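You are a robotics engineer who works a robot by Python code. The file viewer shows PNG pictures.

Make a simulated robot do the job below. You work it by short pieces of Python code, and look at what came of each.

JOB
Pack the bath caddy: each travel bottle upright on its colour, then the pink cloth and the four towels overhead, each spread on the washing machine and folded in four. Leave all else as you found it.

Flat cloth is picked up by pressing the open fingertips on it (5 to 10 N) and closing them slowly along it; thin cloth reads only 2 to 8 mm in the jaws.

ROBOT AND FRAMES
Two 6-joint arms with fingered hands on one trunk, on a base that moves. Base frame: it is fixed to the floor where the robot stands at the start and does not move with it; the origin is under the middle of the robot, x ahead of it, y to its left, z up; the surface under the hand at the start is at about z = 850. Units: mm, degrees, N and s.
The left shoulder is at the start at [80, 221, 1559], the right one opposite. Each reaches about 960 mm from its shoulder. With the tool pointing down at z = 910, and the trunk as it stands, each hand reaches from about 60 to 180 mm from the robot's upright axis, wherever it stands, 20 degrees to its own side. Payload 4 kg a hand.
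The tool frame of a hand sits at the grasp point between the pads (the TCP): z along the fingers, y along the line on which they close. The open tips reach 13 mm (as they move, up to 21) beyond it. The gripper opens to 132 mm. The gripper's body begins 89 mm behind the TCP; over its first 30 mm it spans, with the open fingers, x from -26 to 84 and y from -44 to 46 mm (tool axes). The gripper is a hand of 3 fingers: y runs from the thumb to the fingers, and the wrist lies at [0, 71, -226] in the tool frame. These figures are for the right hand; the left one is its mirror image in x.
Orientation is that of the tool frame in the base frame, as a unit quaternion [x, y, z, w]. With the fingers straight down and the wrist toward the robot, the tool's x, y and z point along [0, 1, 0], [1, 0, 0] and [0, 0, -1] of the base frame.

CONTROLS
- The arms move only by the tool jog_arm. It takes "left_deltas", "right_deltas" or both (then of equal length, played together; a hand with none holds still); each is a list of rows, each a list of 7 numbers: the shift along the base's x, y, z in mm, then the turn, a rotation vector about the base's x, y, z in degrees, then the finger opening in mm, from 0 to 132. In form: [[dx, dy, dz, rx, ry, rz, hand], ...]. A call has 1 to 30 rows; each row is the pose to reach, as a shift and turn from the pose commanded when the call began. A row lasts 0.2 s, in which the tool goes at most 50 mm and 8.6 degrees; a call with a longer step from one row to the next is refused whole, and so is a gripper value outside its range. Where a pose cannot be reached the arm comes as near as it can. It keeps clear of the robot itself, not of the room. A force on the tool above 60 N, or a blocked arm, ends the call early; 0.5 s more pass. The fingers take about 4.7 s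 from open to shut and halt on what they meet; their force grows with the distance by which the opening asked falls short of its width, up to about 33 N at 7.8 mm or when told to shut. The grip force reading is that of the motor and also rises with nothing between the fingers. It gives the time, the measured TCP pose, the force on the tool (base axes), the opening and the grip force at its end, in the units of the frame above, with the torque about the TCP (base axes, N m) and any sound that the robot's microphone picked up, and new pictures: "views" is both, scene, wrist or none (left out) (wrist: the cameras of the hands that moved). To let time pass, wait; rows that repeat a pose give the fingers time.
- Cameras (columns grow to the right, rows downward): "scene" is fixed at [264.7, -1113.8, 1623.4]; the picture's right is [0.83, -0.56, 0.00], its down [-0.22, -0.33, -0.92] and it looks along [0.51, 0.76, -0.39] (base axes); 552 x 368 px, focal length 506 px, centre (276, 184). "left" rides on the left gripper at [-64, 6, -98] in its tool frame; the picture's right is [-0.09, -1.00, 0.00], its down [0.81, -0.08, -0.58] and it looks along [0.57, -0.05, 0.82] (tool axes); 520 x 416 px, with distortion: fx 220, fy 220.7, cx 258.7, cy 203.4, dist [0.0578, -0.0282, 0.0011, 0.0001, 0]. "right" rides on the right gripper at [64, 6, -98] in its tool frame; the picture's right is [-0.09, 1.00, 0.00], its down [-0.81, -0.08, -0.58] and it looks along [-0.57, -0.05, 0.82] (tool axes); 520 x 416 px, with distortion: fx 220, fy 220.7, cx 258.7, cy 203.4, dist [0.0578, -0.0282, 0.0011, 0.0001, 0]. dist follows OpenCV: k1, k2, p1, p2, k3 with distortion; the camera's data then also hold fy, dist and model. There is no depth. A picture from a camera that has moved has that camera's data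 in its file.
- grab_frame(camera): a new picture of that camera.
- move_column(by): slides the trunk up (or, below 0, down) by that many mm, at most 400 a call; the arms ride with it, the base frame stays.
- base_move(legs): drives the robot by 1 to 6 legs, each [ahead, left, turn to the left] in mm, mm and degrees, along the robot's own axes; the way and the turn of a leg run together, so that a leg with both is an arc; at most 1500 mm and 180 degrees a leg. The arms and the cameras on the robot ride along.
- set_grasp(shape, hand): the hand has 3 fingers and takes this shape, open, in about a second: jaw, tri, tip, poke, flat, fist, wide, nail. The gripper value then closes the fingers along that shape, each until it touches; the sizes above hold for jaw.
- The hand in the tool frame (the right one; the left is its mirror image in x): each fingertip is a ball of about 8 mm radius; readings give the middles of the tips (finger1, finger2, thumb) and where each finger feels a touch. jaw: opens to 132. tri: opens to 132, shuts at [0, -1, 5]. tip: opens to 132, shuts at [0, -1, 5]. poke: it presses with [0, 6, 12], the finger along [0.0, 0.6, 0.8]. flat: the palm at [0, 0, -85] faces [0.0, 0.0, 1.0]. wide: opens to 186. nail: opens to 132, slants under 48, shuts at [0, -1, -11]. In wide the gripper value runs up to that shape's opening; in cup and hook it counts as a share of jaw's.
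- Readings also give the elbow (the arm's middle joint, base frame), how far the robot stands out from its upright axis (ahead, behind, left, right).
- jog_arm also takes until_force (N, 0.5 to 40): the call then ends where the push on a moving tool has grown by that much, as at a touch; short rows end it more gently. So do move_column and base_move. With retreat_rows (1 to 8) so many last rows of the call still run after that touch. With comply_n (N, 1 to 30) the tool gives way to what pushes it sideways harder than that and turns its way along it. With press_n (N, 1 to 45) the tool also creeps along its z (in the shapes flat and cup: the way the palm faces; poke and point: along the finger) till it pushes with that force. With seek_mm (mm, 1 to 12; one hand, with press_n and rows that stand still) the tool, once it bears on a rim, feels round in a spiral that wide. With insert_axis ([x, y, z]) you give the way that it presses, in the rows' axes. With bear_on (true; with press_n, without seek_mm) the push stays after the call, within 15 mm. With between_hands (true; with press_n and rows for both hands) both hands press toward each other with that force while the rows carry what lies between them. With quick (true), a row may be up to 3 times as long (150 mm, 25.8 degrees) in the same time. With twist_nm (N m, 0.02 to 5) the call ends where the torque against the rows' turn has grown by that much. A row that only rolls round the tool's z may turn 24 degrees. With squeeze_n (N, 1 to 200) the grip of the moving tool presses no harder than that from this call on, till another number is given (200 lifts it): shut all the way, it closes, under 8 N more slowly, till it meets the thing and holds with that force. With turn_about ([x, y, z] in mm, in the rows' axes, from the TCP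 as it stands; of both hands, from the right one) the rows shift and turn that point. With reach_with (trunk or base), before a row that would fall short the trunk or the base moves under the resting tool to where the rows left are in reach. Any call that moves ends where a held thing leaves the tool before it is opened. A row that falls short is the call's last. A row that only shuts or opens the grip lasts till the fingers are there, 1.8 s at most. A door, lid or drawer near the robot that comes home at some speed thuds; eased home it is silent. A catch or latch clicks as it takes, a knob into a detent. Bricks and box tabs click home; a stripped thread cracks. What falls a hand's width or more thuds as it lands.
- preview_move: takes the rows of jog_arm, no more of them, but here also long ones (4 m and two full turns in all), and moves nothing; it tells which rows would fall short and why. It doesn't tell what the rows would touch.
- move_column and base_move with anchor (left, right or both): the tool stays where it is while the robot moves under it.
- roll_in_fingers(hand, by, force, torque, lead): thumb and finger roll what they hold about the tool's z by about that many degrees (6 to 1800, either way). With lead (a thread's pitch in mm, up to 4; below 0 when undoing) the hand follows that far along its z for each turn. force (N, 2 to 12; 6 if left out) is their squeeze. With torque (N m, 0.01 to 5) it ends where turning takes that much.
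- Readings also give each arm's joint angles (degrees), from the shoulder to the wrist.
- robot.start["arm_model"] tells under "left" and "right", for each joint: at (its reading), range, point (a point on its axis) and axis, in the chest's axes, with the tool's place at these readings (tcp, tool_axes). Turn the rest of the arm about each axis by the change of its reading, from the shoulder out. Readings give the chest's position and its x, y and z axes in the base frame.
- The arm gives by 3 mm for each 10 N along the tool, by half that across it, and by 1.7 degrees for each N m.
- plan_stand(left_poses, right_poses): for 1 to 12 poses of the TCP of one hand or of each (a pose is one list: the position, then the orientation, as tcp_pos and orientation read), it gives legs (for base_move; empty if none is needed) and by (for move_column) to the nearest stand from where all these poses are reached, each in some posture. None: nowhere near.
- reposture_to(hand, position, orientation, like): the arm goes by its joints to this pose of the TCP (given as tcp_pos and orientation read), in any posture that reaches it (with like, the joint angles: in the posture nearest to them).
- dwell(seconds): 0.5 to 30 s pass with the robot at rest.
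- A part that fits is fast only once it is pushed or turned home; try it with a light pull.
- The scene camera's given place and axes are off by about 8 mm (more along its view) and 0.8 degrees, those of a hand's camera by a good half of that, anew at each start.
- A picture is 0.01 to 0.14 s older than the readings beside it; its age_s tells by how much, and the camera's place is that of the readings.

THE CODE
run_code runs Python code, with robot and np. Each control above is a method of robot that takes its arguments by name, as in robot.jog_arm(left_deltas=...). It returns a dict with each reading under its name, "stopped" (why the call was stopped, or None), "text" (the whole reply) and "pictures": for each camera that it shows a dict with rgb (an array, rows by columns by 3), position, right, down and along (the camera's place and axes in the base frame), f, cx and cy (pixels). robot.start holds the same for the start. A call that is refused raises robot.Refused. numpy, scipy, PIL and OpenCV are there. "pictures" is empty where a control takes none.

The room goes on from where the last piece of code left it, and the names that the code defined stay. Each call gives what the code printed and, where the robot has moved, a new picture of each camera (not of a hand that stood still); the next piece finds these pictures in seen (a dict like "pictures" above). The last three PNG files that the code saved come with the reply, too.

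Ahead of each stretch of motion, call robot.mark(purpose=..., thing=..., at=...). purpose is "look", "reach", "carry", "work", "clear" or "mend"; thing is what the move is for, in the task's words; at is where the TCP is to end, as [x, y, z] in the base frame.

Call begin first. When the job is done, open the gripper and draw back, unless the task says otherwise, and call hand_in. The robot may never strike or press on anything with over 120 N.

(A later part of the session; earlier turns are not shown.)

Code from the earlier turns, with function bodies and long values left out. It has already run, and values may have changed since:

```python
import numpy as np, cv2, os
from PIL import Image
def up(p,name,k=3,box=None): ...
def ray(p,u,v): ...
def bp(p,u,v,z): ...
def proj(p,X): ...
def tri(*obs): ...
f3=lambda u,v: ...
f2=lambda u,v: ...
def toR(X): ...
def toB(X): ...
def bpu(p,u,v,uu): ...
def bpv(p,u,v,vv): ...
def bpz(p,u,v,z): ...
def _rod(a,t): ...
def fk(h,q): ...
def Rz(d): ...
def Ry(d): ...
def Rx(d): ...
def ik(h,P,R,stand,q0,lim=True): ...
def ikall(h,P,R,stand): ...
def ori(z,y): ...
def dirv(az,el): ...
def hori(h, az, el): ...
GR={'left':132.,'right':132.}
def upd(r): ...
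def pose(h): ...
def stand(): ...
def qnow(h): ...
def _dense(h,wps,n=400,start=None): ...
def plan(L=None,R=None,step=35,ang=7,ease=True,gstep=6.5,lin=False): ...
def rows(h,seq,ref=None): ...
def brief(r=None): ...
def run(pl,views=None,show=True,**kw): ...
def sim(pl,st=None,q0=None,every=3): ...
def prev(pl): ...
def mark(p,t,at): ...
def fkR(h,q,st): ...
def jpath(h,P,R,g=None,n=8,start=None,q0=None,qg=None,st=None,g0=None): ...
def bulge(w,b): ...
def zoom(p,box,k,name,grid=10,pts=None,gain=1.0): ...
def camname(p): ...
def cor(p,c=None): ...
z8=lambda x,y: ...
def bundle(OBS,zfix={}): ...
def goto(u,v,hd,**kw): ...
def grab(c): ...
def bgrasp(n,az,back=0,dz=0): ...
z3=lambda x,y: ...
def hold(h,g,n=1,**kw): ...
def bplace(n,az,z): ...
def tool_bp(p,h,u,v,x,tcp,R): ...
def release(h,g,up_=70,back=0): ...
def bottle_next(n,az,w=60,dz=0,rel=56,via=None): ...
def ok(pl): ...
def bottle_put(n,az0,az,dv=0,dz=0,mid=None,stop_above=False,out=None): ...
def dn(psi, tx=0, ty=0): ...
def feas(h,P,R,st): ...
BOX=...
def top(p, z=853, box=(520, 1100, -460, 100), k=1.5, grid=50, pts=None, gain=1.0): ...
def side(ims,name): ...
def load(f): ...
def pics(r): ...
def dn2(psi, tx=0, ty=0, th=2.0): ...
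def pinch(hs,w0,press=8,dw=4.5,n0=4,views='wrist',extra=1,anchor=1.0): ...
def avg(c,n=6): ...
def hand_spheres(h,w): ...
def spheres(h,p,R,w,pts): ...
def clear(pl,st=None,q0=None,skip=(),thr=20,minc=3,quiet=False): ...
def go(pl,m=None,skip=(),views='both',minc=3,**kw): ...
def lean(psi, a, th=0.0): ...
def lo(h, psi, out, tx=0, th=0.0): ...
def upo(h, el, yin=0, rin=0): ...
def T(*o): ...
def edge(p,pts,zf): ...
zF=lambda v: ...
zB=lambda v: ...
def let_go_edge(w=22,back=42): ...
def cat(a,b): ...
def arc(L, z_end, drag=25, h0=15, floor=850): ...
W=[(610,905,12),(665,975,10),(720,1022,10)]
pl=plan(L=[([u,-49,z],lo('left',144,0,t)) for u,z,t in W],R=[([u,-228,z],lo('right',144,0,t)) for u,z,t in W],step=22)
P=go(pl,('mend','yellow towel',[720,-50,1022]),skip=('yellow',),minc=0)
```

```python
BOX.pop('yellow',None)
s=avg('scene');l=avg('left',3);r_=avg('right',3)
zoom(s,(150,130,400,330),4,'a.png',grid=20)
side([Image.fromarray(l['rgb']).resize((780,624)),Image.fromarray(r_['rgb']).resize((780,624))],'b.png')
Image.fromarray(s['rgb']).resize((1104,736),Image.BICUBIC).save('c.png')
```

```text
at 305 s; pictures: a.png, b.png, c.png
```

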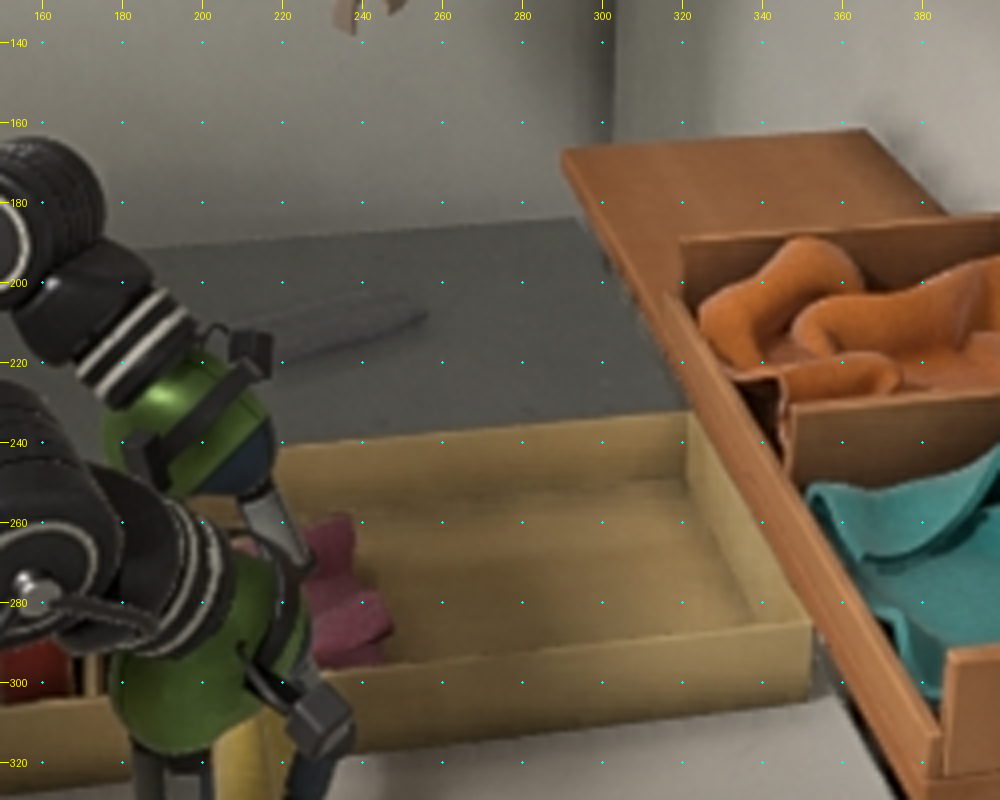

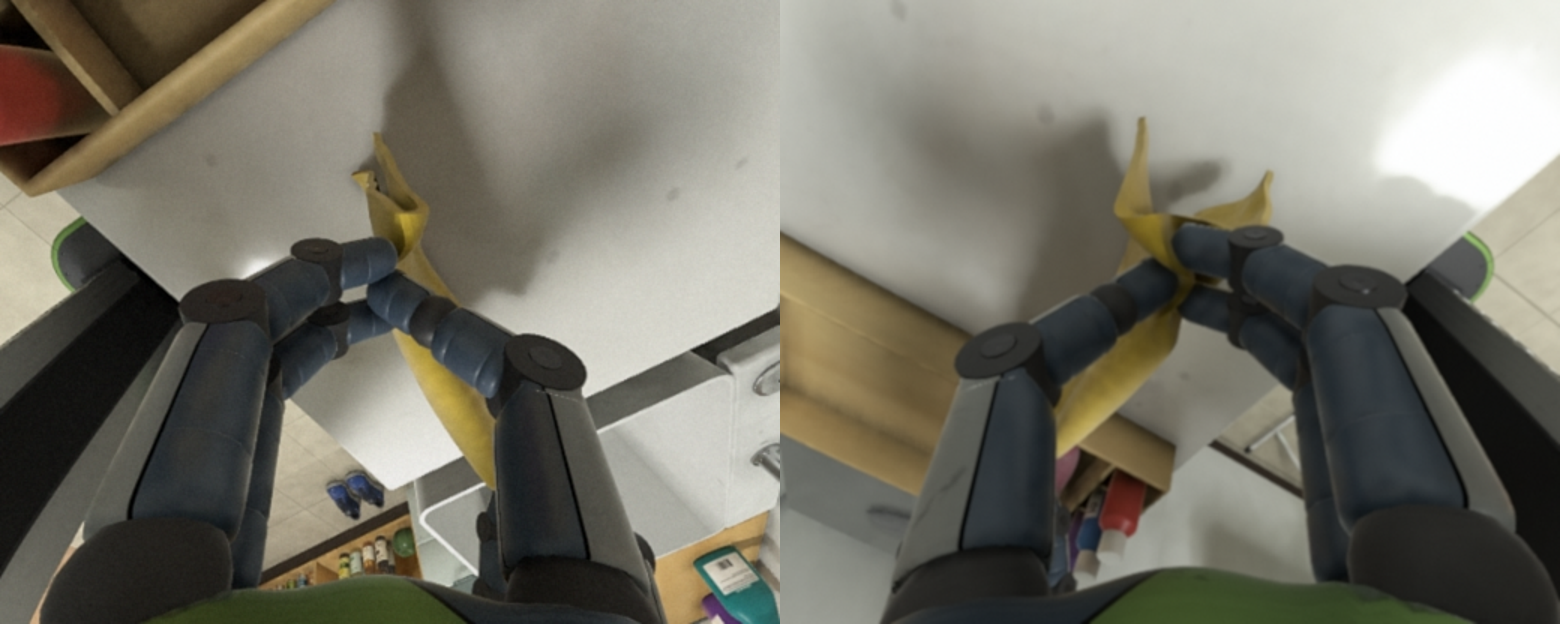

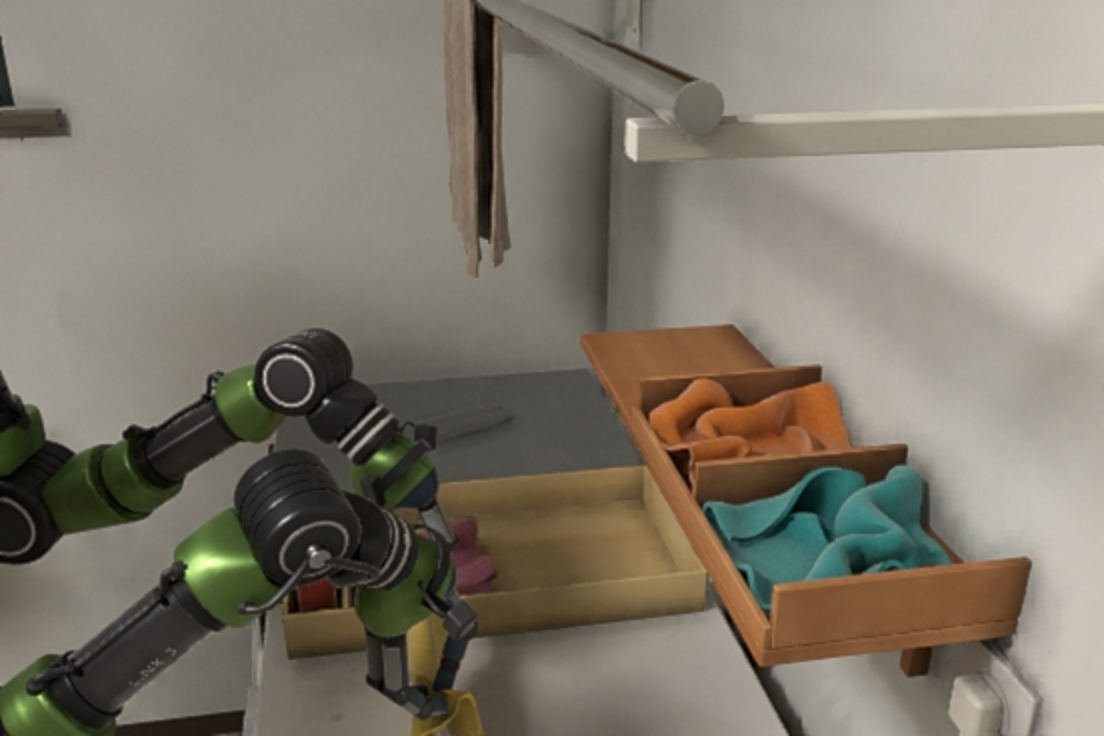

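```python
vL,vR=-51.5,-226
def wp(h,v):
    R0_=lo(h,144,0,10);R1=lo(h,142,0,4);R2=lo(h,142,0,-4)
    return [([600,v,1018],R0_,0),([512,v,1000],R1,0),([503,v,970],R1,0),([560,v,945],R1,0),([625,v,905],R2,0),([690,v,878],R2,0),([738,v,871],R2,0)]
pl=plan(L=wp('left',vL),R=wp('right',vR),step=22)
print(clear(pl),ok(pl),len(pl['left']))
```

```text
left 24 rows ikerr 0.0 qmin [-29. -25.  87.   4. -77. 153.] qmax [-13.  11. 141.  18. -66. 171.] maxdq 5.0
right 24 rows ikerr 0.0 qmin [-24. -27.  88.   8. -77. 151.] qmax [-10.  11. 142.  20. -67. 166.] maxdq 5.0
arm-arm 94 row 15
{('left', 'wm'): (8, 'row', 23, 'sph', 0), ('right', 'wm'): (8, 'row', 23, 'sph', 5)} GOOD
True True 24
at 309 s; pictures: scene
```

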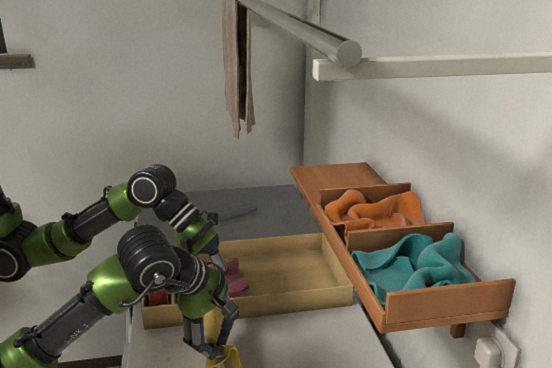

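```python
pl=plan(L=wp('left',vL)[:3],R=wp('right',vR)[:3],step=22)
P=go(pl,('work','yellow towel',[503,-139,970]))
side([Image.fromarray(P['left']['rgb']).resize((780,624)),Image.fromarray(P['right']['rgb']).resize((780,624))],'b.png')
```

```text
left 13 rows ikerr 0.0 qmin [-29. -26. 119.   4. -77. 160.] qmax [-16.   4. 141.  11. -70. 171.] maxdq 4.0
right 13 rows ikerr 0.0 qmin [-25. -27. 120.   8. -77. 157.] qmax [-13.   4. 142.  14. -70. 166.] maxdq 4.0
arm-arm 94 row 10
{} GOOD
t 315.1 stopped None stand [ 174.7 -129.2    0.  1447.9]
  left [503.  -51.3 970.2] z [0.07, 0.0, -1.0] y [-0.78, 0.62, -0.06] w 4.0 gf 33.4 F [-0.3 -0.6 -0.8] q [-29. -26. 138.   4. -70. 170.]
  right [ 502.7 -226.1  969.7] z [0.07, -0.0, -1.0] y [-0.78, -0.62, -0.05] w 10.1 gf 33.0 F [ 0.4  1.5 -0.6] q [-25. -27. 139.   8. -70. 166.]
   | left joints allow a turn about the tool's z of: [80.0, 0.0]
   | right joints allow a turn about the tool's z of: [0.0, -70.0]
at 315 s; pictures: scene, right, left, b.png
```

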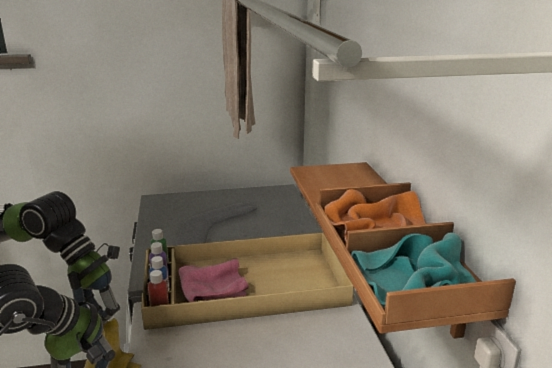

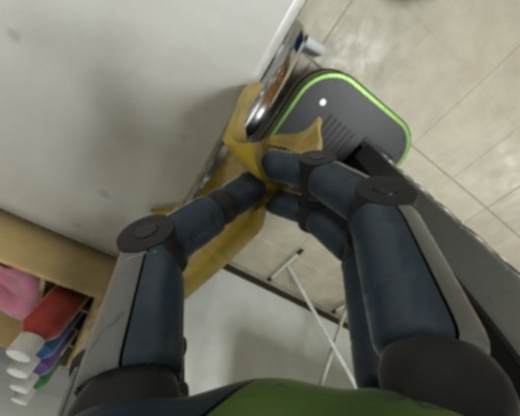

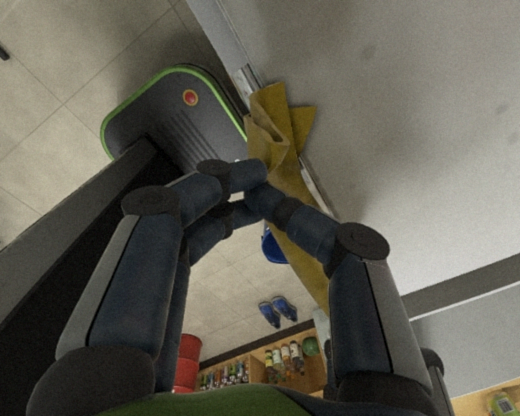

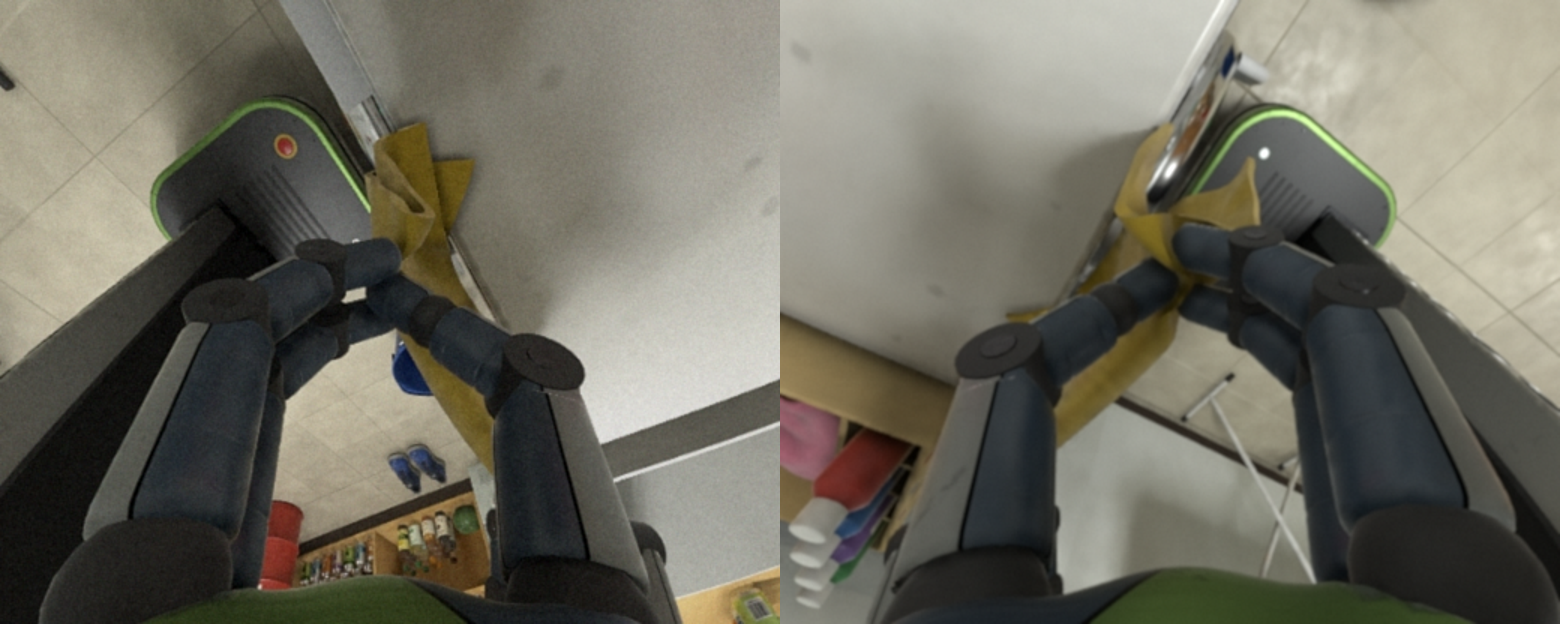

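```python
pl=plan(L=[([480,vL-1,975],lo('left',140,0,2),0),([462,vL-1,968],lo('left',140,0,0),0)],R=[([480,vR+1,975],lo('right',140,0,2),0),([462,vR+1,968],lo('right',140,0,0),0)],step=16)
P=go(pl,('work','yellow towel',[462,-139,968]))
if P: side([Image.fromarray(P['left']['rgb']).resize((780,624)),Image.fromarray(P['right']['rgb']).resize((780,624))],'b.png')
```

```text
left 4 rows ikerr 0.3 qmin [-33. -29. 139.   4. -72. 171.] qmax [-30. -26. 141.   5. -71. 173.] maxdq 1.0
right 4 rows ikerr 0.0 qmin [-28. -31. 140.   8. -72. 166.] qmax [-25. -28. 142.   9. -71. 168.] maxdq 1.0
arm-arm 89 row 3
{} GOOD
t 318.9 stopped stopped in row 4 (left hand): the held thing left the tool; the commanded pose is now the measured one stand [ 174.6 -129.3    0.  1447.9]
  left [462.4 -51.6 968. ] z [0.0, -0.0, -1.0] y [-0.76, 0.65, -0.0] w 0.0 gf 2.5 F [ 0.5 -0.2 -0.5] q [-32. -29. 141.   5. -72. 172.]
  right [ 462.  -225.5  968.7] z [0.0, 0.0, -1.0] y [-0.77, -0.64, -0.0] w 10.1 gf 33.1 F [ 0.8  0.6 -0.6] q [-27. -31. 142.   8. -72. 167.]
   | left joints allow a turn about the tool's z of: [70.0, 0.0]
   | right joints allow a turn about the tool's z of: [0.0, -70.0]
   | stopped in row 4 (left hand): the held thing left the tool; the commanded pose is now the measured one
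at 319 s; pictures: scene, right, left, b.png
```

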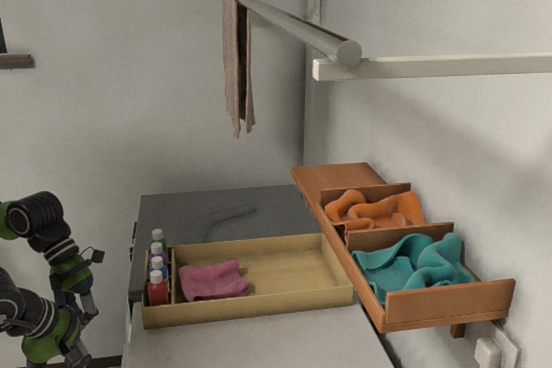

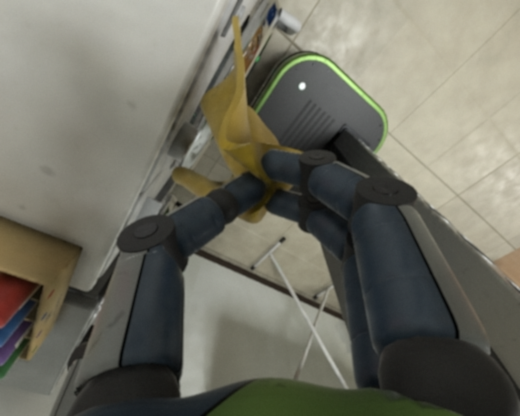

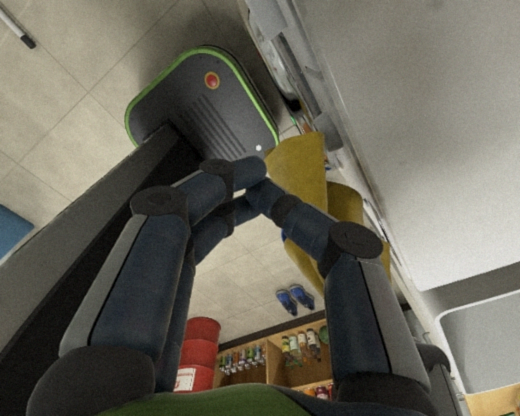

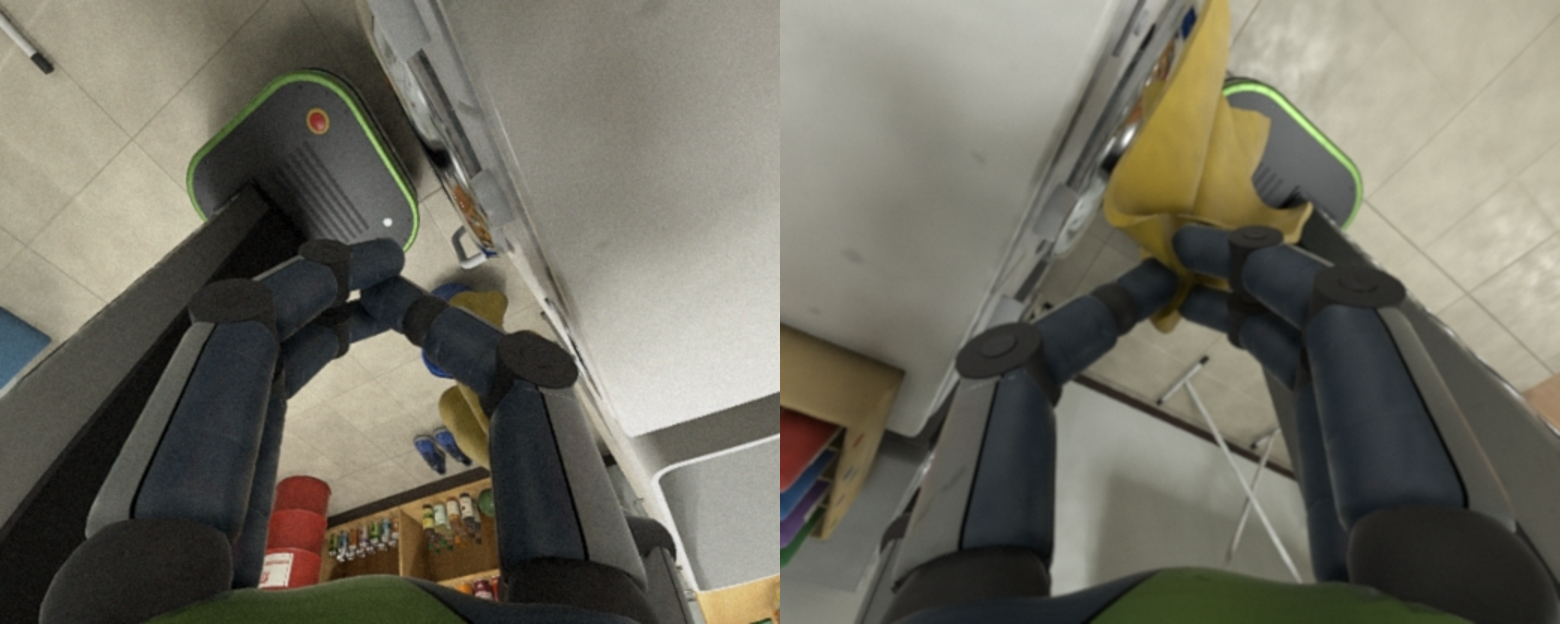

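```python
time_=__import__('time');time_.sleep(2)
l=avg('left',3);r_=avg('right',3)
side([Image.fromarray(l['rgb']).resize((780,624)),Image.fromarray(r_['rgb']).resize((780,624))],'b.png')
```

```text
at 323 s; pictures: b.png
```

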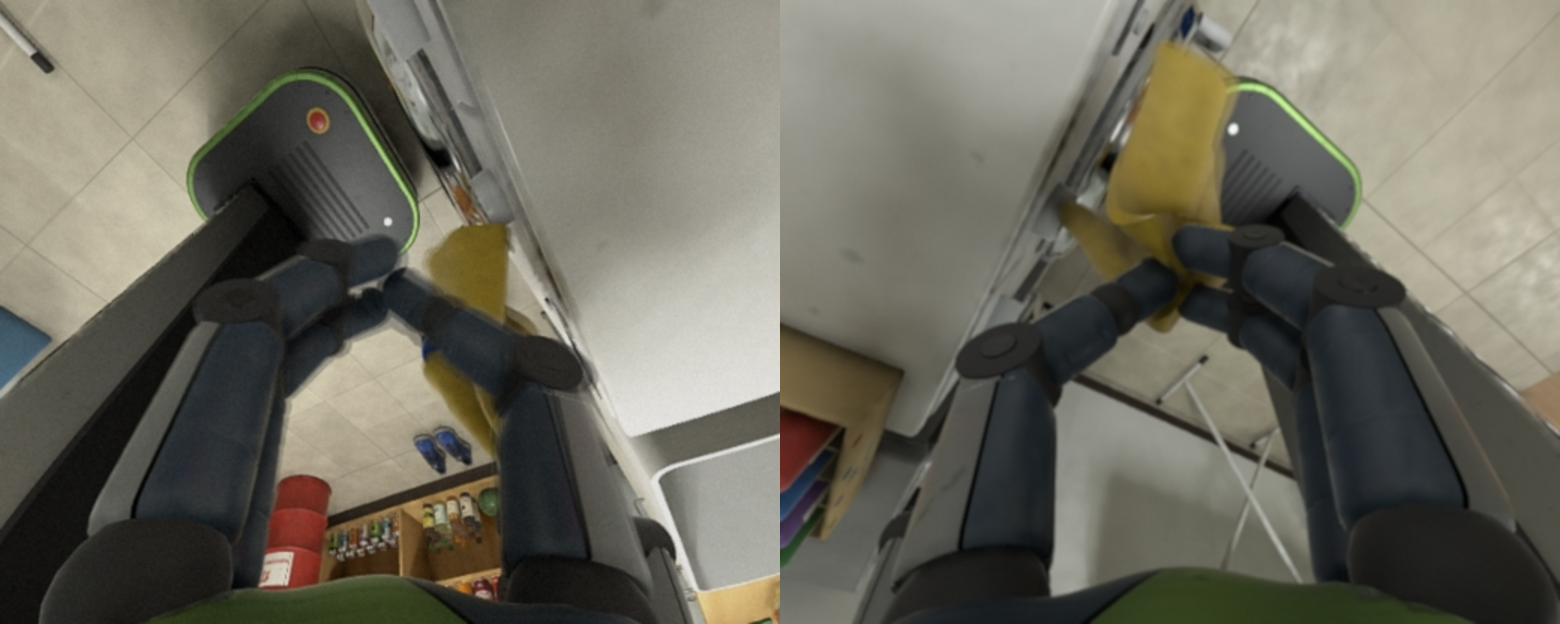

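```python
GR['left']=5
Rw=[([545,-218,945],lo('right',143,0,2),0),([690,-205,895],lo('right',146,0,4),0),([780,-200,876],lo('right',148,0,6),0),([845,-200,871],lo('right',148,0,8),0)]
Lw=[([530,-30,1000],lo('left',135,0,2),20),([640,-10,1030],lo('left',130,0,4),45),([710,-5,1035],lo('left',128,0,6),60),([750,-5,1035],lo('left',126,0,8),70)]
pl=plan(L=Lw,R=Rw,step=26)
P=go(pl,('mend','yellow towel',[845,-200,871]))
if P: side([top(P['left'],box=(500,950,-400,50),k=1.7),top(P['right'],box=(500,950,-400,50),k=1.7)],'b.png')
```

```text
left 17 rows ikerr 0.0 qmin [-29. -28. 111.   8. -92. 137.] qmax [ -5.  13. 141.  28. -74. 169.] maxdq 5.0
right 17 rows ikerr 0.0 qmin [-26. -29.  71.   9. -72. 153.] qmax [-13.  21. 140.  15. -47. 167.] maxdq 6.0
arm-arm 93 row 0
{('right', 'wm'): (6, 'row', 16, 'sph', 0)} GOOD
t 330.0 stopped None stand [ 174.6 -129.3    0.  1447.9]
  left [ 750.5   -4.5 1034.8] z [0.14, 0.0, -0.99] y [-0.58, 0.81, -0.08] w 69.9 gf 0.1 F [-0.3  0.5 -1. ] q [ -5.  13. 112.  28. -88. 138.]
  right [ 845.2 -200.1  871. ] z [0.13, -0.0, -0.99] y [-0.84, -0.53, -0.11] w 10.1 gf 33.2 F [0.3 0.9 0.2] q [-13.  21.  72.  15. -48. 154.]
   | left joints allow a turn about the tool's z of: [50.0, -30.0]
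   | right joints allow a turn about the tool's z of: [10.0, -120.0]
at 330 s; pictures: scene, right, left, b.png
```

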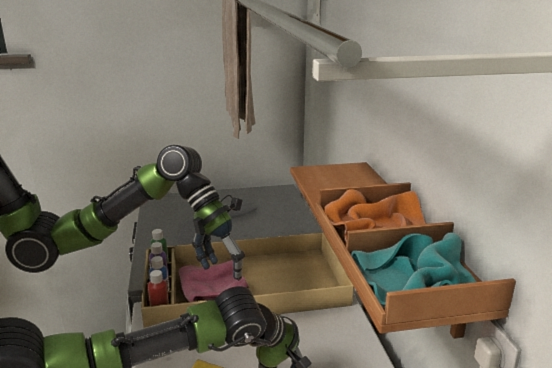

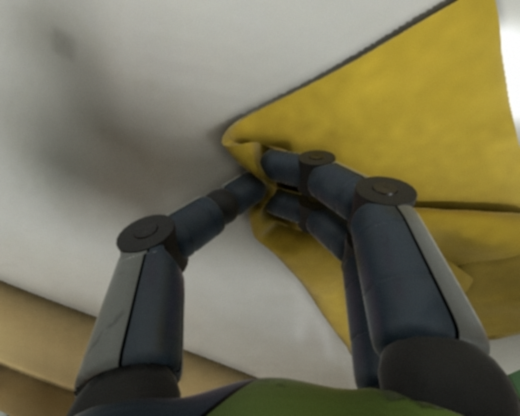

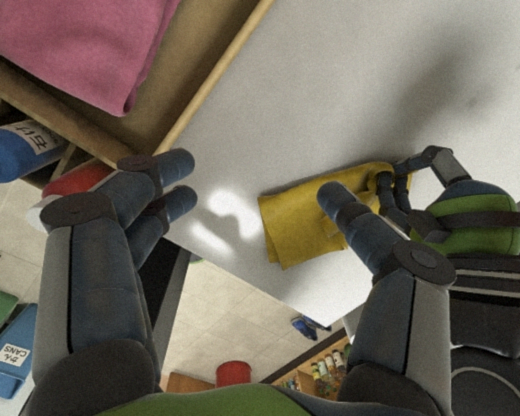

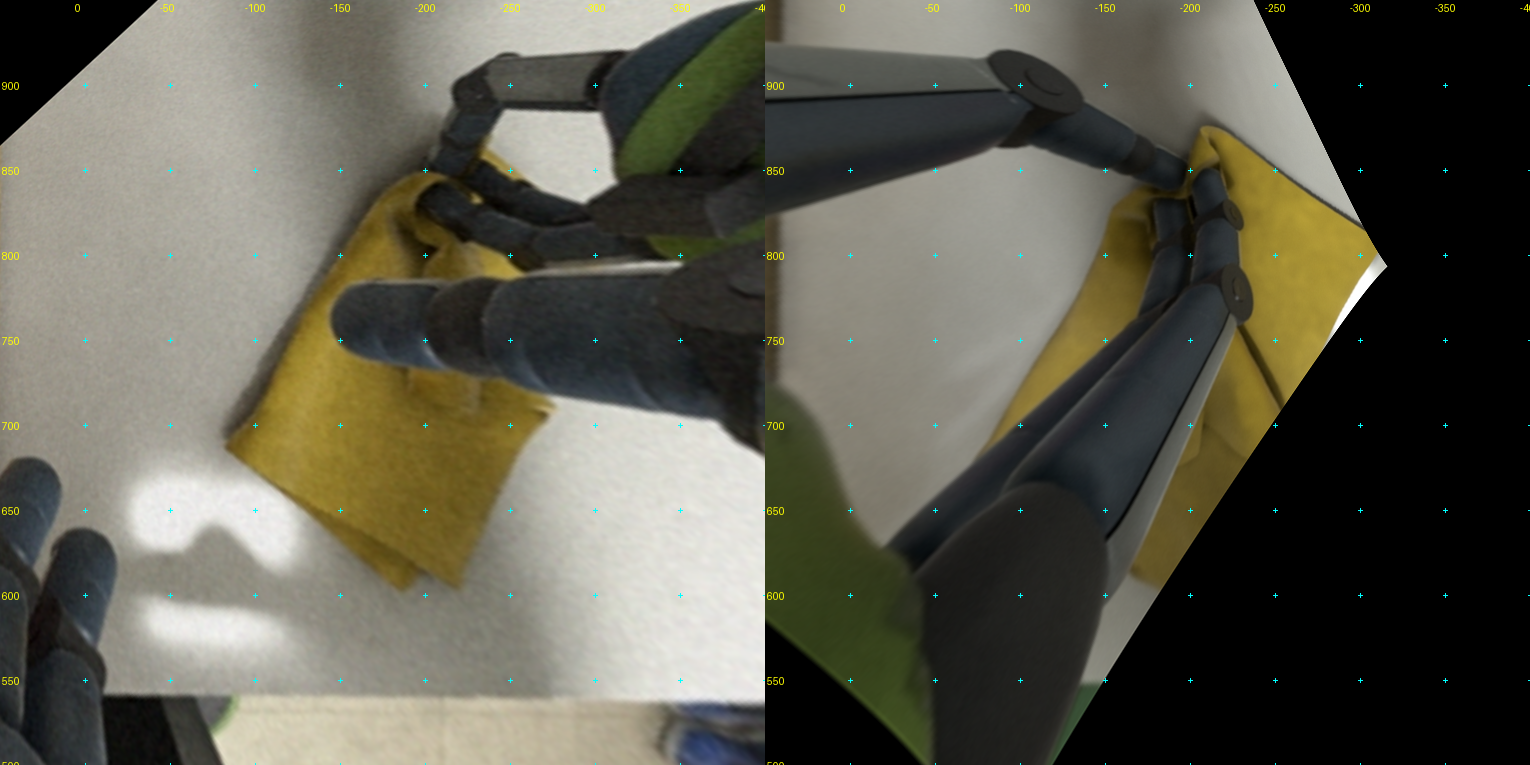

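```python
l=avg('left',4);r_=avg('right',4);s=avg('scene',4)
zoom(l,(240,130,440,290),6,'a.png',grid=20,gain=1.3)
zoom(r_,(200,0,520,380),3,'b.png',grid=20,gain=1.2)
zoom(s,(150,310,350,368),6,'c.png',grid=20)
```

```text
at 330 s; pictures: a.png, b.png, c.png
```

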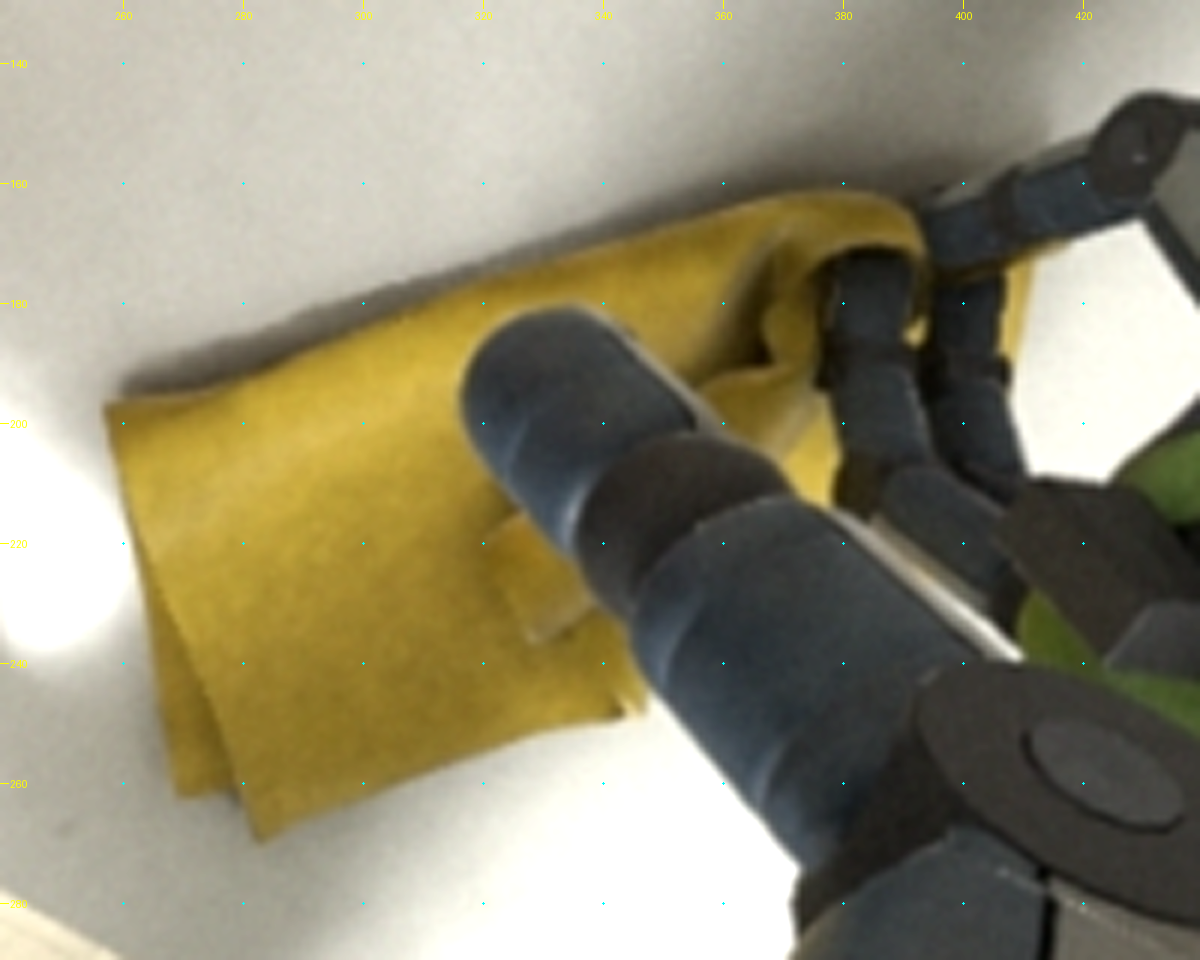

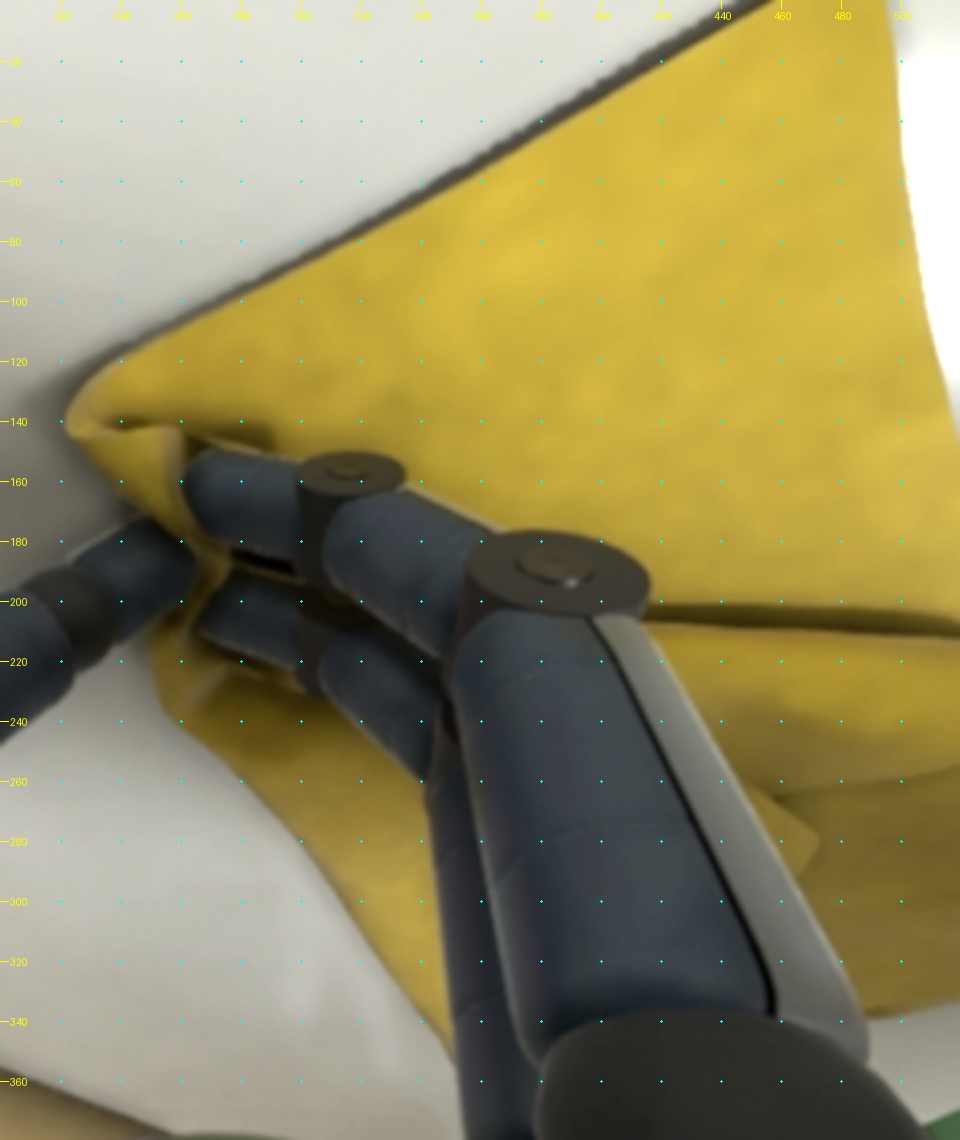

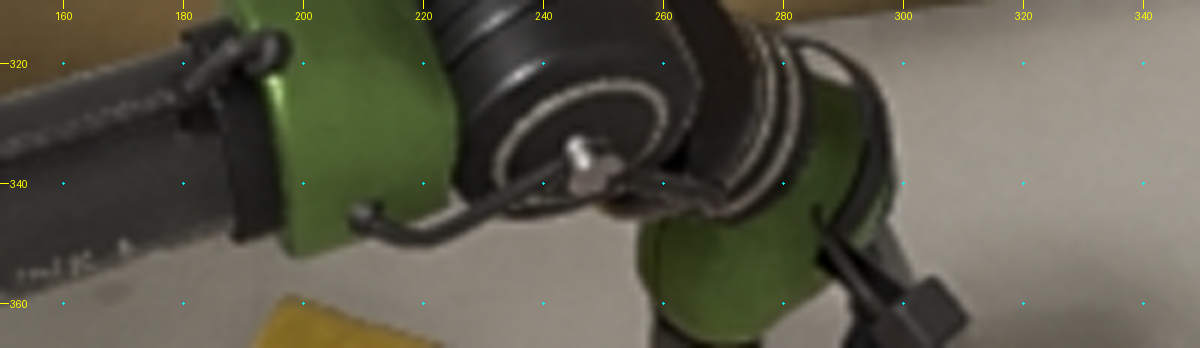

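```python
Lw=[([730,-60,960],dn2(85,3,0,th=-1),45),([711,-103,895],dn2(57,0,0,th=-1),36),([710,-104,874],dn2(57,0,0,th=-1),34)]
pl=plan(L=Lw,step=26)
P=go(pl,('mend','yellow towel',[710,-104,866]))
if P: top(P['left'],box=(560,860,-330,-20),k=2.5,z=856).save('b.png')
```

```text
left 12 rows ikerr 0.0 qmin [ -15.   13.   73.   30. -107.   79.] qmax [ -5.  21. 110.  42. -89. 134.] maxdq 6.0
arm-arm 26 row 10
{('left', 'wm'): (11, 'row', 11, 'sph', 0)} GOOD
t 332.9 stopped None stand [ 174.6 -129.3    0.  1447.9]
  left [ 710.2 -104.6  873.6] z [-0.01, -0.01, -1.0] y [0.55, 0.84, -0.02] w 33.4 gf 0.0 F [ 0.3 -0.1 -0.1] q [ -15.   21.   74.   40. -105.   79.]
  right [ 845.4 -200.1  870.8] z [0.13, -0.0, -0.99] y [-0.84, -0.53, -0.11] w 10.1 gf 32.9 F [0.2 0.7 0.1] q [-13.  21.  72.  15. -48. 154.]
   | left joints allow a turn about the tool's z of: [20.0, -90.0]
at 333 s; pictures: scene, left, b.png
```

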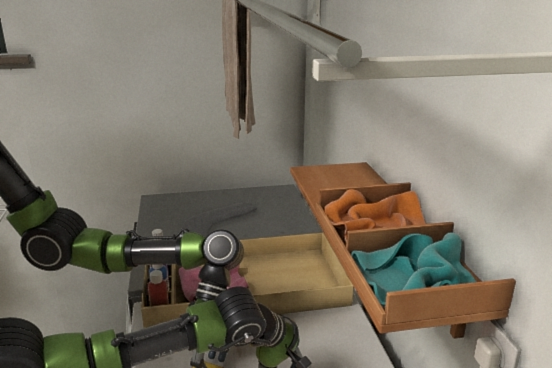

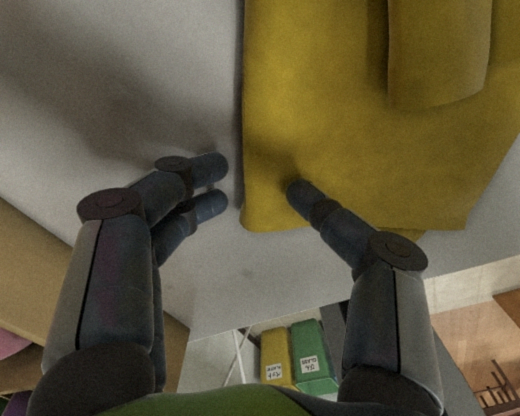

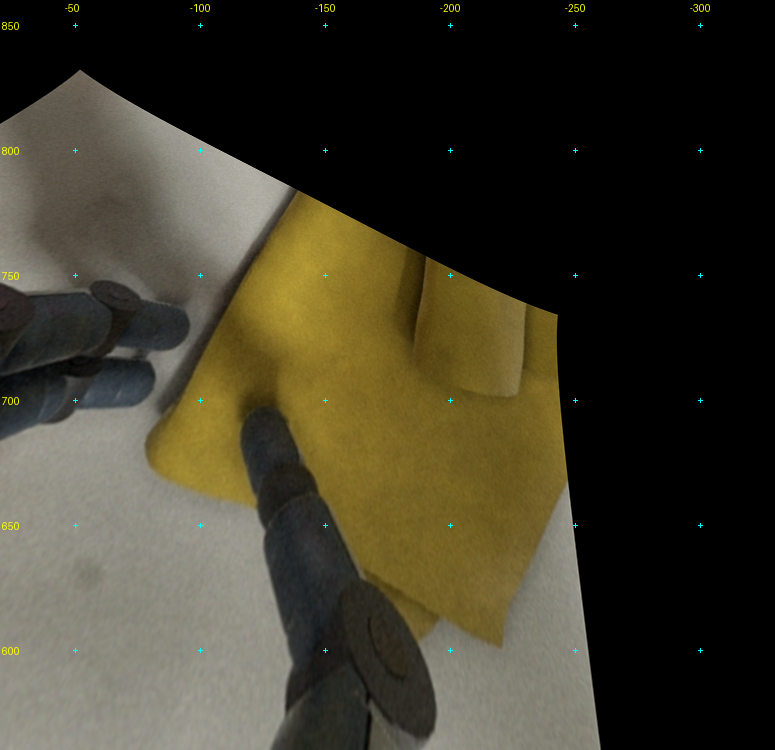

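```python
r=pinch(['left'],34,press=6,anchor=-1.0,n0=4)
```

```text
t 335.8 stopped None stand [ 174.7 -129.2    0.  1448. ]
  left [717.9 -92.4 864.8] z [-0.01, -0.01, -1.0] y [0.55, 0.84, -0.02] w 14.6 gf 33.2 F [-0.1 -1.8  3.5] q [ -13.   22.   71.   40. -105.   77.]
  right [ 845.3 -200.3  870.9] z [0.13, -0.0, -0.99] y [-0.84, -0.53, -0.11] w 10.1 gf 32.6 F [-0.1  1.2  0.3] q [-13.  21.  72.  15. -48. 153.]
   | left joints allow a turn about the tool's z of: [20.0, -90.0]
left tips [[-12.3, 7.8, 1.6], [11.6, 7.6, 1.6], [-0.2, -7.7, -0.9]]
at 336 s; pictures: scene, left
```

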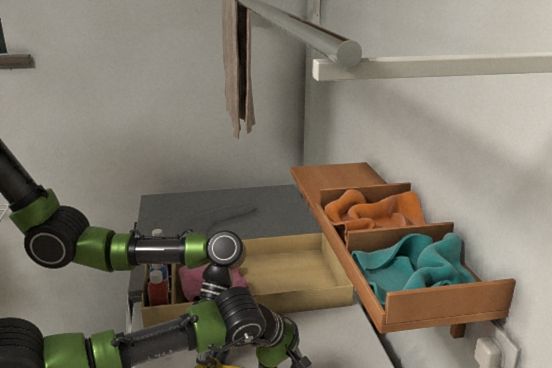

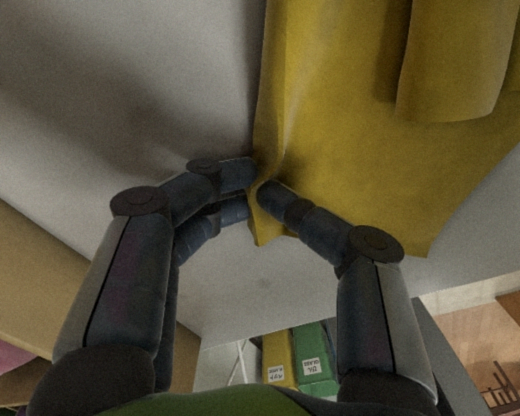

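```python
def pair(c,az,sp):
    d=dirv(az,0)*sp/2;c=np.array(c,float);return c-d,c+d
keys=[([772,-156,900],-42,166,55,147),([735,-172,975],-52,166,45,146),([650,-160,1045],-72,167,25,144),([530,-141,1050],-88,168,8,141),([485,-139,1025],-90,168,5,140),([482,-139,985],-90,168,5,140)]
Lw=[];Rw=[]
for c,az,sp,pL,pR in keys:
    a,b=pair(c,az,sp);Lw.append((a,dn2(pL,0,0,th=0),0));Rw.append((b,lo('right',pR,0,3),0))
pl=plan(L=Lw,R=Rw,step=24)
P=go(pl,('mend','yellow towel',[482,-139,985]))
if P: side([Image.fromarray(P['left']['rgb']).resize((780,624)),Image.fromarray(P['right']['rgb']).resize((780,624))],'b.png')
```

```text
left 22 rows ikerr 171.1 qmin [ -37.  -24.   73.   28. -116.   55.] qmax [ -14.   21.  136.   42. -106.   82.] maxdq 5.0
right 22 rows ikerr 2.2 qmin [-27. -29.  73.   8. -91. 153.] qmax [ -9.  21. 148.  16. -51. 168.] maxdq 7.0
arm-arm 39 row 8
{('left', 'wm'): (15, 'row', 0, 'sph', 0), ('right', 'wm'): (17, 'row', 0, 'sph', 0)} NOT CLEAR
NOT RUN
at 336 s; pictures: none, as the robot has not moved
```

```python
print(robot.start['arm_model']['left'].keys() if isinstance(robot.start['arm_model']['left'],dict) else '')
print([j['range'] for j in robot.start['arm_model']['left']['joints']] if 'joints' in robot.start['arm_model']['left'] else robot.start['arm_model']['left'])
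st=stand()
for ch in (1448,1520):
  for u,z in ((650,1045),(490,1040),(485,985),(600,920),(740,871)):
    out=[]
    for psi,tx in ((5,0),(5,15),(5,30),(30,10),(30,25)):
        q,e,_=ik('left',np.array([u,-55,z]),dn2(psi,tx,0,th=0),(*st[:3],ch),qnow('left'));out.append((round(e),q.round().astype(int).tolist()))
    print(ch,u,z,out)
```

```text
dict_keys(['at', 'range', 'point', 'axis', 'slides', 'tcp', 'tool_axes'])
{'at': [0.0, 38.54, 0.0, 37.69, 0.01, -115.94, 0.02], 'range': [[-107.0, 107.0], [-66.0, 124.0], [0.0, 0.0], [2.0, 147.0], [-164.0, 164.0], [-115.0, 115.0], [-172.0, 172.0]], 'point': [[74.0, 220.8, 104.0], [74.4, 220.8, 0.4], [144.8, 220.8, -87.3], [338.7, 220.8, -268.3], [436.2, 220.8, -330.9], [662.3, 220.9, -385.4], [617.7, 220.8, -439.4]], 'axis': [[-0.0036, 0.0, 1.0], [0.0, -1.0, 0.0], [0.0, 0.0, 0.0], [0.0, -1.0, 0.0], [-0.9721, 0.0, 0.2346], [0.0, -1.0, 0.0001], [0.6362, 0.0001, 0.7716]], 'slides': [False, False, False, False, False, False, False], 'tcp': [593.5, 220.8, -611.6], 'tool_axes': [[-0.0003, 1.0, 0.0001], [1.0, 0.0003, 0.0086], [0.0086, 0.0001, -1.0]]}
1448 650 1045 [(192, [-21, 3, 108, 24, -116, 42]), (137, [-22, -2, 118, 14, -116, 35]), (79, [-24, -4, 125, 7, -116, 32]), (109, [-19, 3, 116, 32, -116, 67]), (59, [-20, 0, 124, 24, -116, 59])]
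1448 490 1040 [(160, [-37, -25, 137, 28, -116, 59]), (109, [-37, -26, 142, 18, -116, 51]), (56, [-40, -26, 145, 9, -116, 49]), (82, [-31, -20, 141, 33, -116, 78]), (32, [-33, -22, 146, 24, -116, 71])]
1448 485 985 [(131, [-35, -22, 129, 27, -116, 54]), (78, [-36, -24, 135, 18, -116, 49]), (25, [-40, -24, 139, 9, -116, 48]), (51, [-29, -19, 134, 32, -116, 73]), (0, [-30, -21, 139, 24, -116, 67])]
1448 600 920 [(114, [-22, 0, 98, 21, -116, 37]), (60, [-23, -5, 109, 14, -116, 34]), (3, [-26, -8, 117, 8, -116, 33]), (36, [-19, -2, 108, 30, -116, 59]), (0, [-20, -7, 117, 23, -112, 54])]
1448 740 871 [(29, [-14, 41, 36, 14, -116, 21]), (10, [-16, 21, 73, 11, -116, 24]), (0, [-18, 11, 87, 6, -107, 24]), (0, [-12, 22, 73, 26, -114, 47]), (0, [-14, 12, 86, 21, -103, 44])]
1520 650 1045 [(147, [-20, 7, 94, 21, -116, 37]), (94, [-21, 1, 108, 14, -116, 33]), (36, [-23, -3, 116, 7, -116, 31]), (68, [-18, 4, 107, 30, -116, 61]), (17, [-18, 0, 116, 24, -116, 55])]
1520 490 1040 [(123, [-34, -21, 126, 27, -116, 52]), (71, [-35, -23, 131, 18, -116, 47]), (16, [-38, -23, 136, 9, -116, 47]), (44, [-28, -18, 131, 32, -116, 71]), (0, [-30, -21, 137, 24, -113, 65])]
1520 485 985 [(93, [-32, -18, 117, 25, -116, 48]), (39, [-33, -20, 124, 18, -116, 44]), (0, [-38, -23, 129, 9, -111, 45]), (14, [-25, -17, 123, 31, -116, 66]), (0, [-30, -24, 129, 22, -104, 62])]
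1520 600 920 [(66, [-21, 6, 83, 19, -116, 32]), (15, [-22, -1, 98, 14, -116, 31]), (0, [-26, -9, 106, 8, -105, 31]), (0, [-17, 0, 97, 28, -114, 53]), (0, [-20, -9, 106, 22, -100, 49])]
1520 740 871 [(0, [-14, 39, 29, 13, -107, 19]), (0, [-16, 23, 60, 10, -105, 21]), (0, [-18, 12, 74, 6, -95, 22]), (0, [-12, 24, 58, 24, -102, 41]), (0, [-14, 13, 73, 21, -92, 39])]
at 336 s; pictures: none, as the robot has not moved
```

```python
def shifted(dz):
    return {h:(pose(h)[0]+[0,0,dz],pose(h)[1]) for h in ('left','right')}
```

```text
at 336 s; pictures: none, as the robot has not moved
```

```python
import contextlib,copy
@contextlib.contextmanager
def pretend(poses=None,gr=None):
    # let plan() start from other poses than the present ones
    global pose
    old=pose;g0=dict(GR)
    pose=lambda h:(poses[h] if poses and h in poses else old(h))
    if gr: GR.update(gr)
    try: yield
    finally: pose=old;GR.update(g0)
dz=90;st2=(*stand()[:3],stand()[3]+dz)
def mk(keys):
    Lw=[];Rw=[]
    for c,az,sp,pL,tL,pR in keys:
        a,b=pair(c,az,sp);Lw.append((a,dn2(pL,tL,0,th=0),0));Rw.append((b,lo('right',pR,0,4),0))
    return Lw,Rw
keys=[([735,-168,1000],-52,166,48,12,146),([650,-160,1045],-72,167,36,24,144),([530,-141,1048],-88,168,28,27,142),([485,-139,1025],-90,168,26,25,141),([482,-139,985],-90,168,26,22,141)]
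with pretend(shifted(dz)):
    Lw,Rw=mk(keys);pl=plan(L=Lw,R=Rw,step=24)
    print(clear(pl,st=st2,q0={h:qnow(h) for h in pl}))
```

```text
left 20 rows ikerr 0.0 qmin [ -31.  -23.   74.   22. -115.   58.] qmax [ -14.   20.  133.   39. -105.   76.] maxdq 7.0
right 20 rows ikerr 0.0 qmin [-28. -32.  74.   7. -74. 152.] qmax [-10.  20. 136.  17. -50. 167.] maxdq 6.0
arm-arm 42 row 0
{} GOOD
True
at 336 s; pictures: none, as the robot has not moved
```

```python
mark('mend','yellow towel',[482,-139,985])
r=upd(robot.move_column(by=90));brief(r)
if not r['stopped']:
    Lw,Rw=mk(keys);pl=plan(L=Lw,R=Rw,step=24)
    P=go(pl)
    if P: side([Image.fromarray(P['left']['rgb']).resize((780,624)),Image.fromarray(P['right']['rgb']).resize((780,624))],'b.png')
```

```text
t 337.4 stopped None stand [ 174.6 -129.3    0.  1537.6]
  left [717.9 -91.6 952.7] z [-0.01, -0.01, -1.0] y [0.55, 0.84, -0.02] w 13.9 gf 32.7 F [ 0.4  0.2 -1.6] q [ -13.   22.   71.   40. -104.   77.]
  right [ 845.4 -199.8  959.9] z [0.13, -0.0, -0.99] y [-0.84, -0.53, -0.11] w 10.1 gf 33.5 F [-0.1  0.4 -0.5] q [-13.  21.  72.  15. -48. 154.]
left 20 rows ikerr 0.0 qmin [ -31.  -23.   74.   22. -115.   58.] qmax [ -14.   20.  133.   39. -105.   76.] maxdq 7.0
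right 20 rows ikerr 0.0 qmin [-28. -32.  74.   7. -74. 152.] qmax [-10.  20. 136.  17. -50. 167.] maxdq 6.0
arm-arm 42 row 0
{} GOOD
t 343.1 stopped None stand [ 174.6 -129.3    0.  1537.5]
  left [481.6 -55.6 985.3] z [0.37, -0.0, -0.93] y [0.83, 0.44, 0.33] w 13.1 gf 32.4 F [-0.4 -0.1 -1.6] q [ -30.  -23.  126.   23. -107.   58.]
  right [ 482.5 -222.9  986. ] z [0.08, 0.0, -1.0] y [-0.78, -0.63, -0.06] w 10.1 gf 32.8 F [ 0.6  0.7 -0.2] q [-28. -32. 130.   7. -54. 166.]
   | left joints allow a turn about the tool's z of: [10.0, -100.0]
   | right joints allow a turn about the tool's z of: [0.0, -90.0]
at 343 s; pictures: scene, right, left, b.png
```

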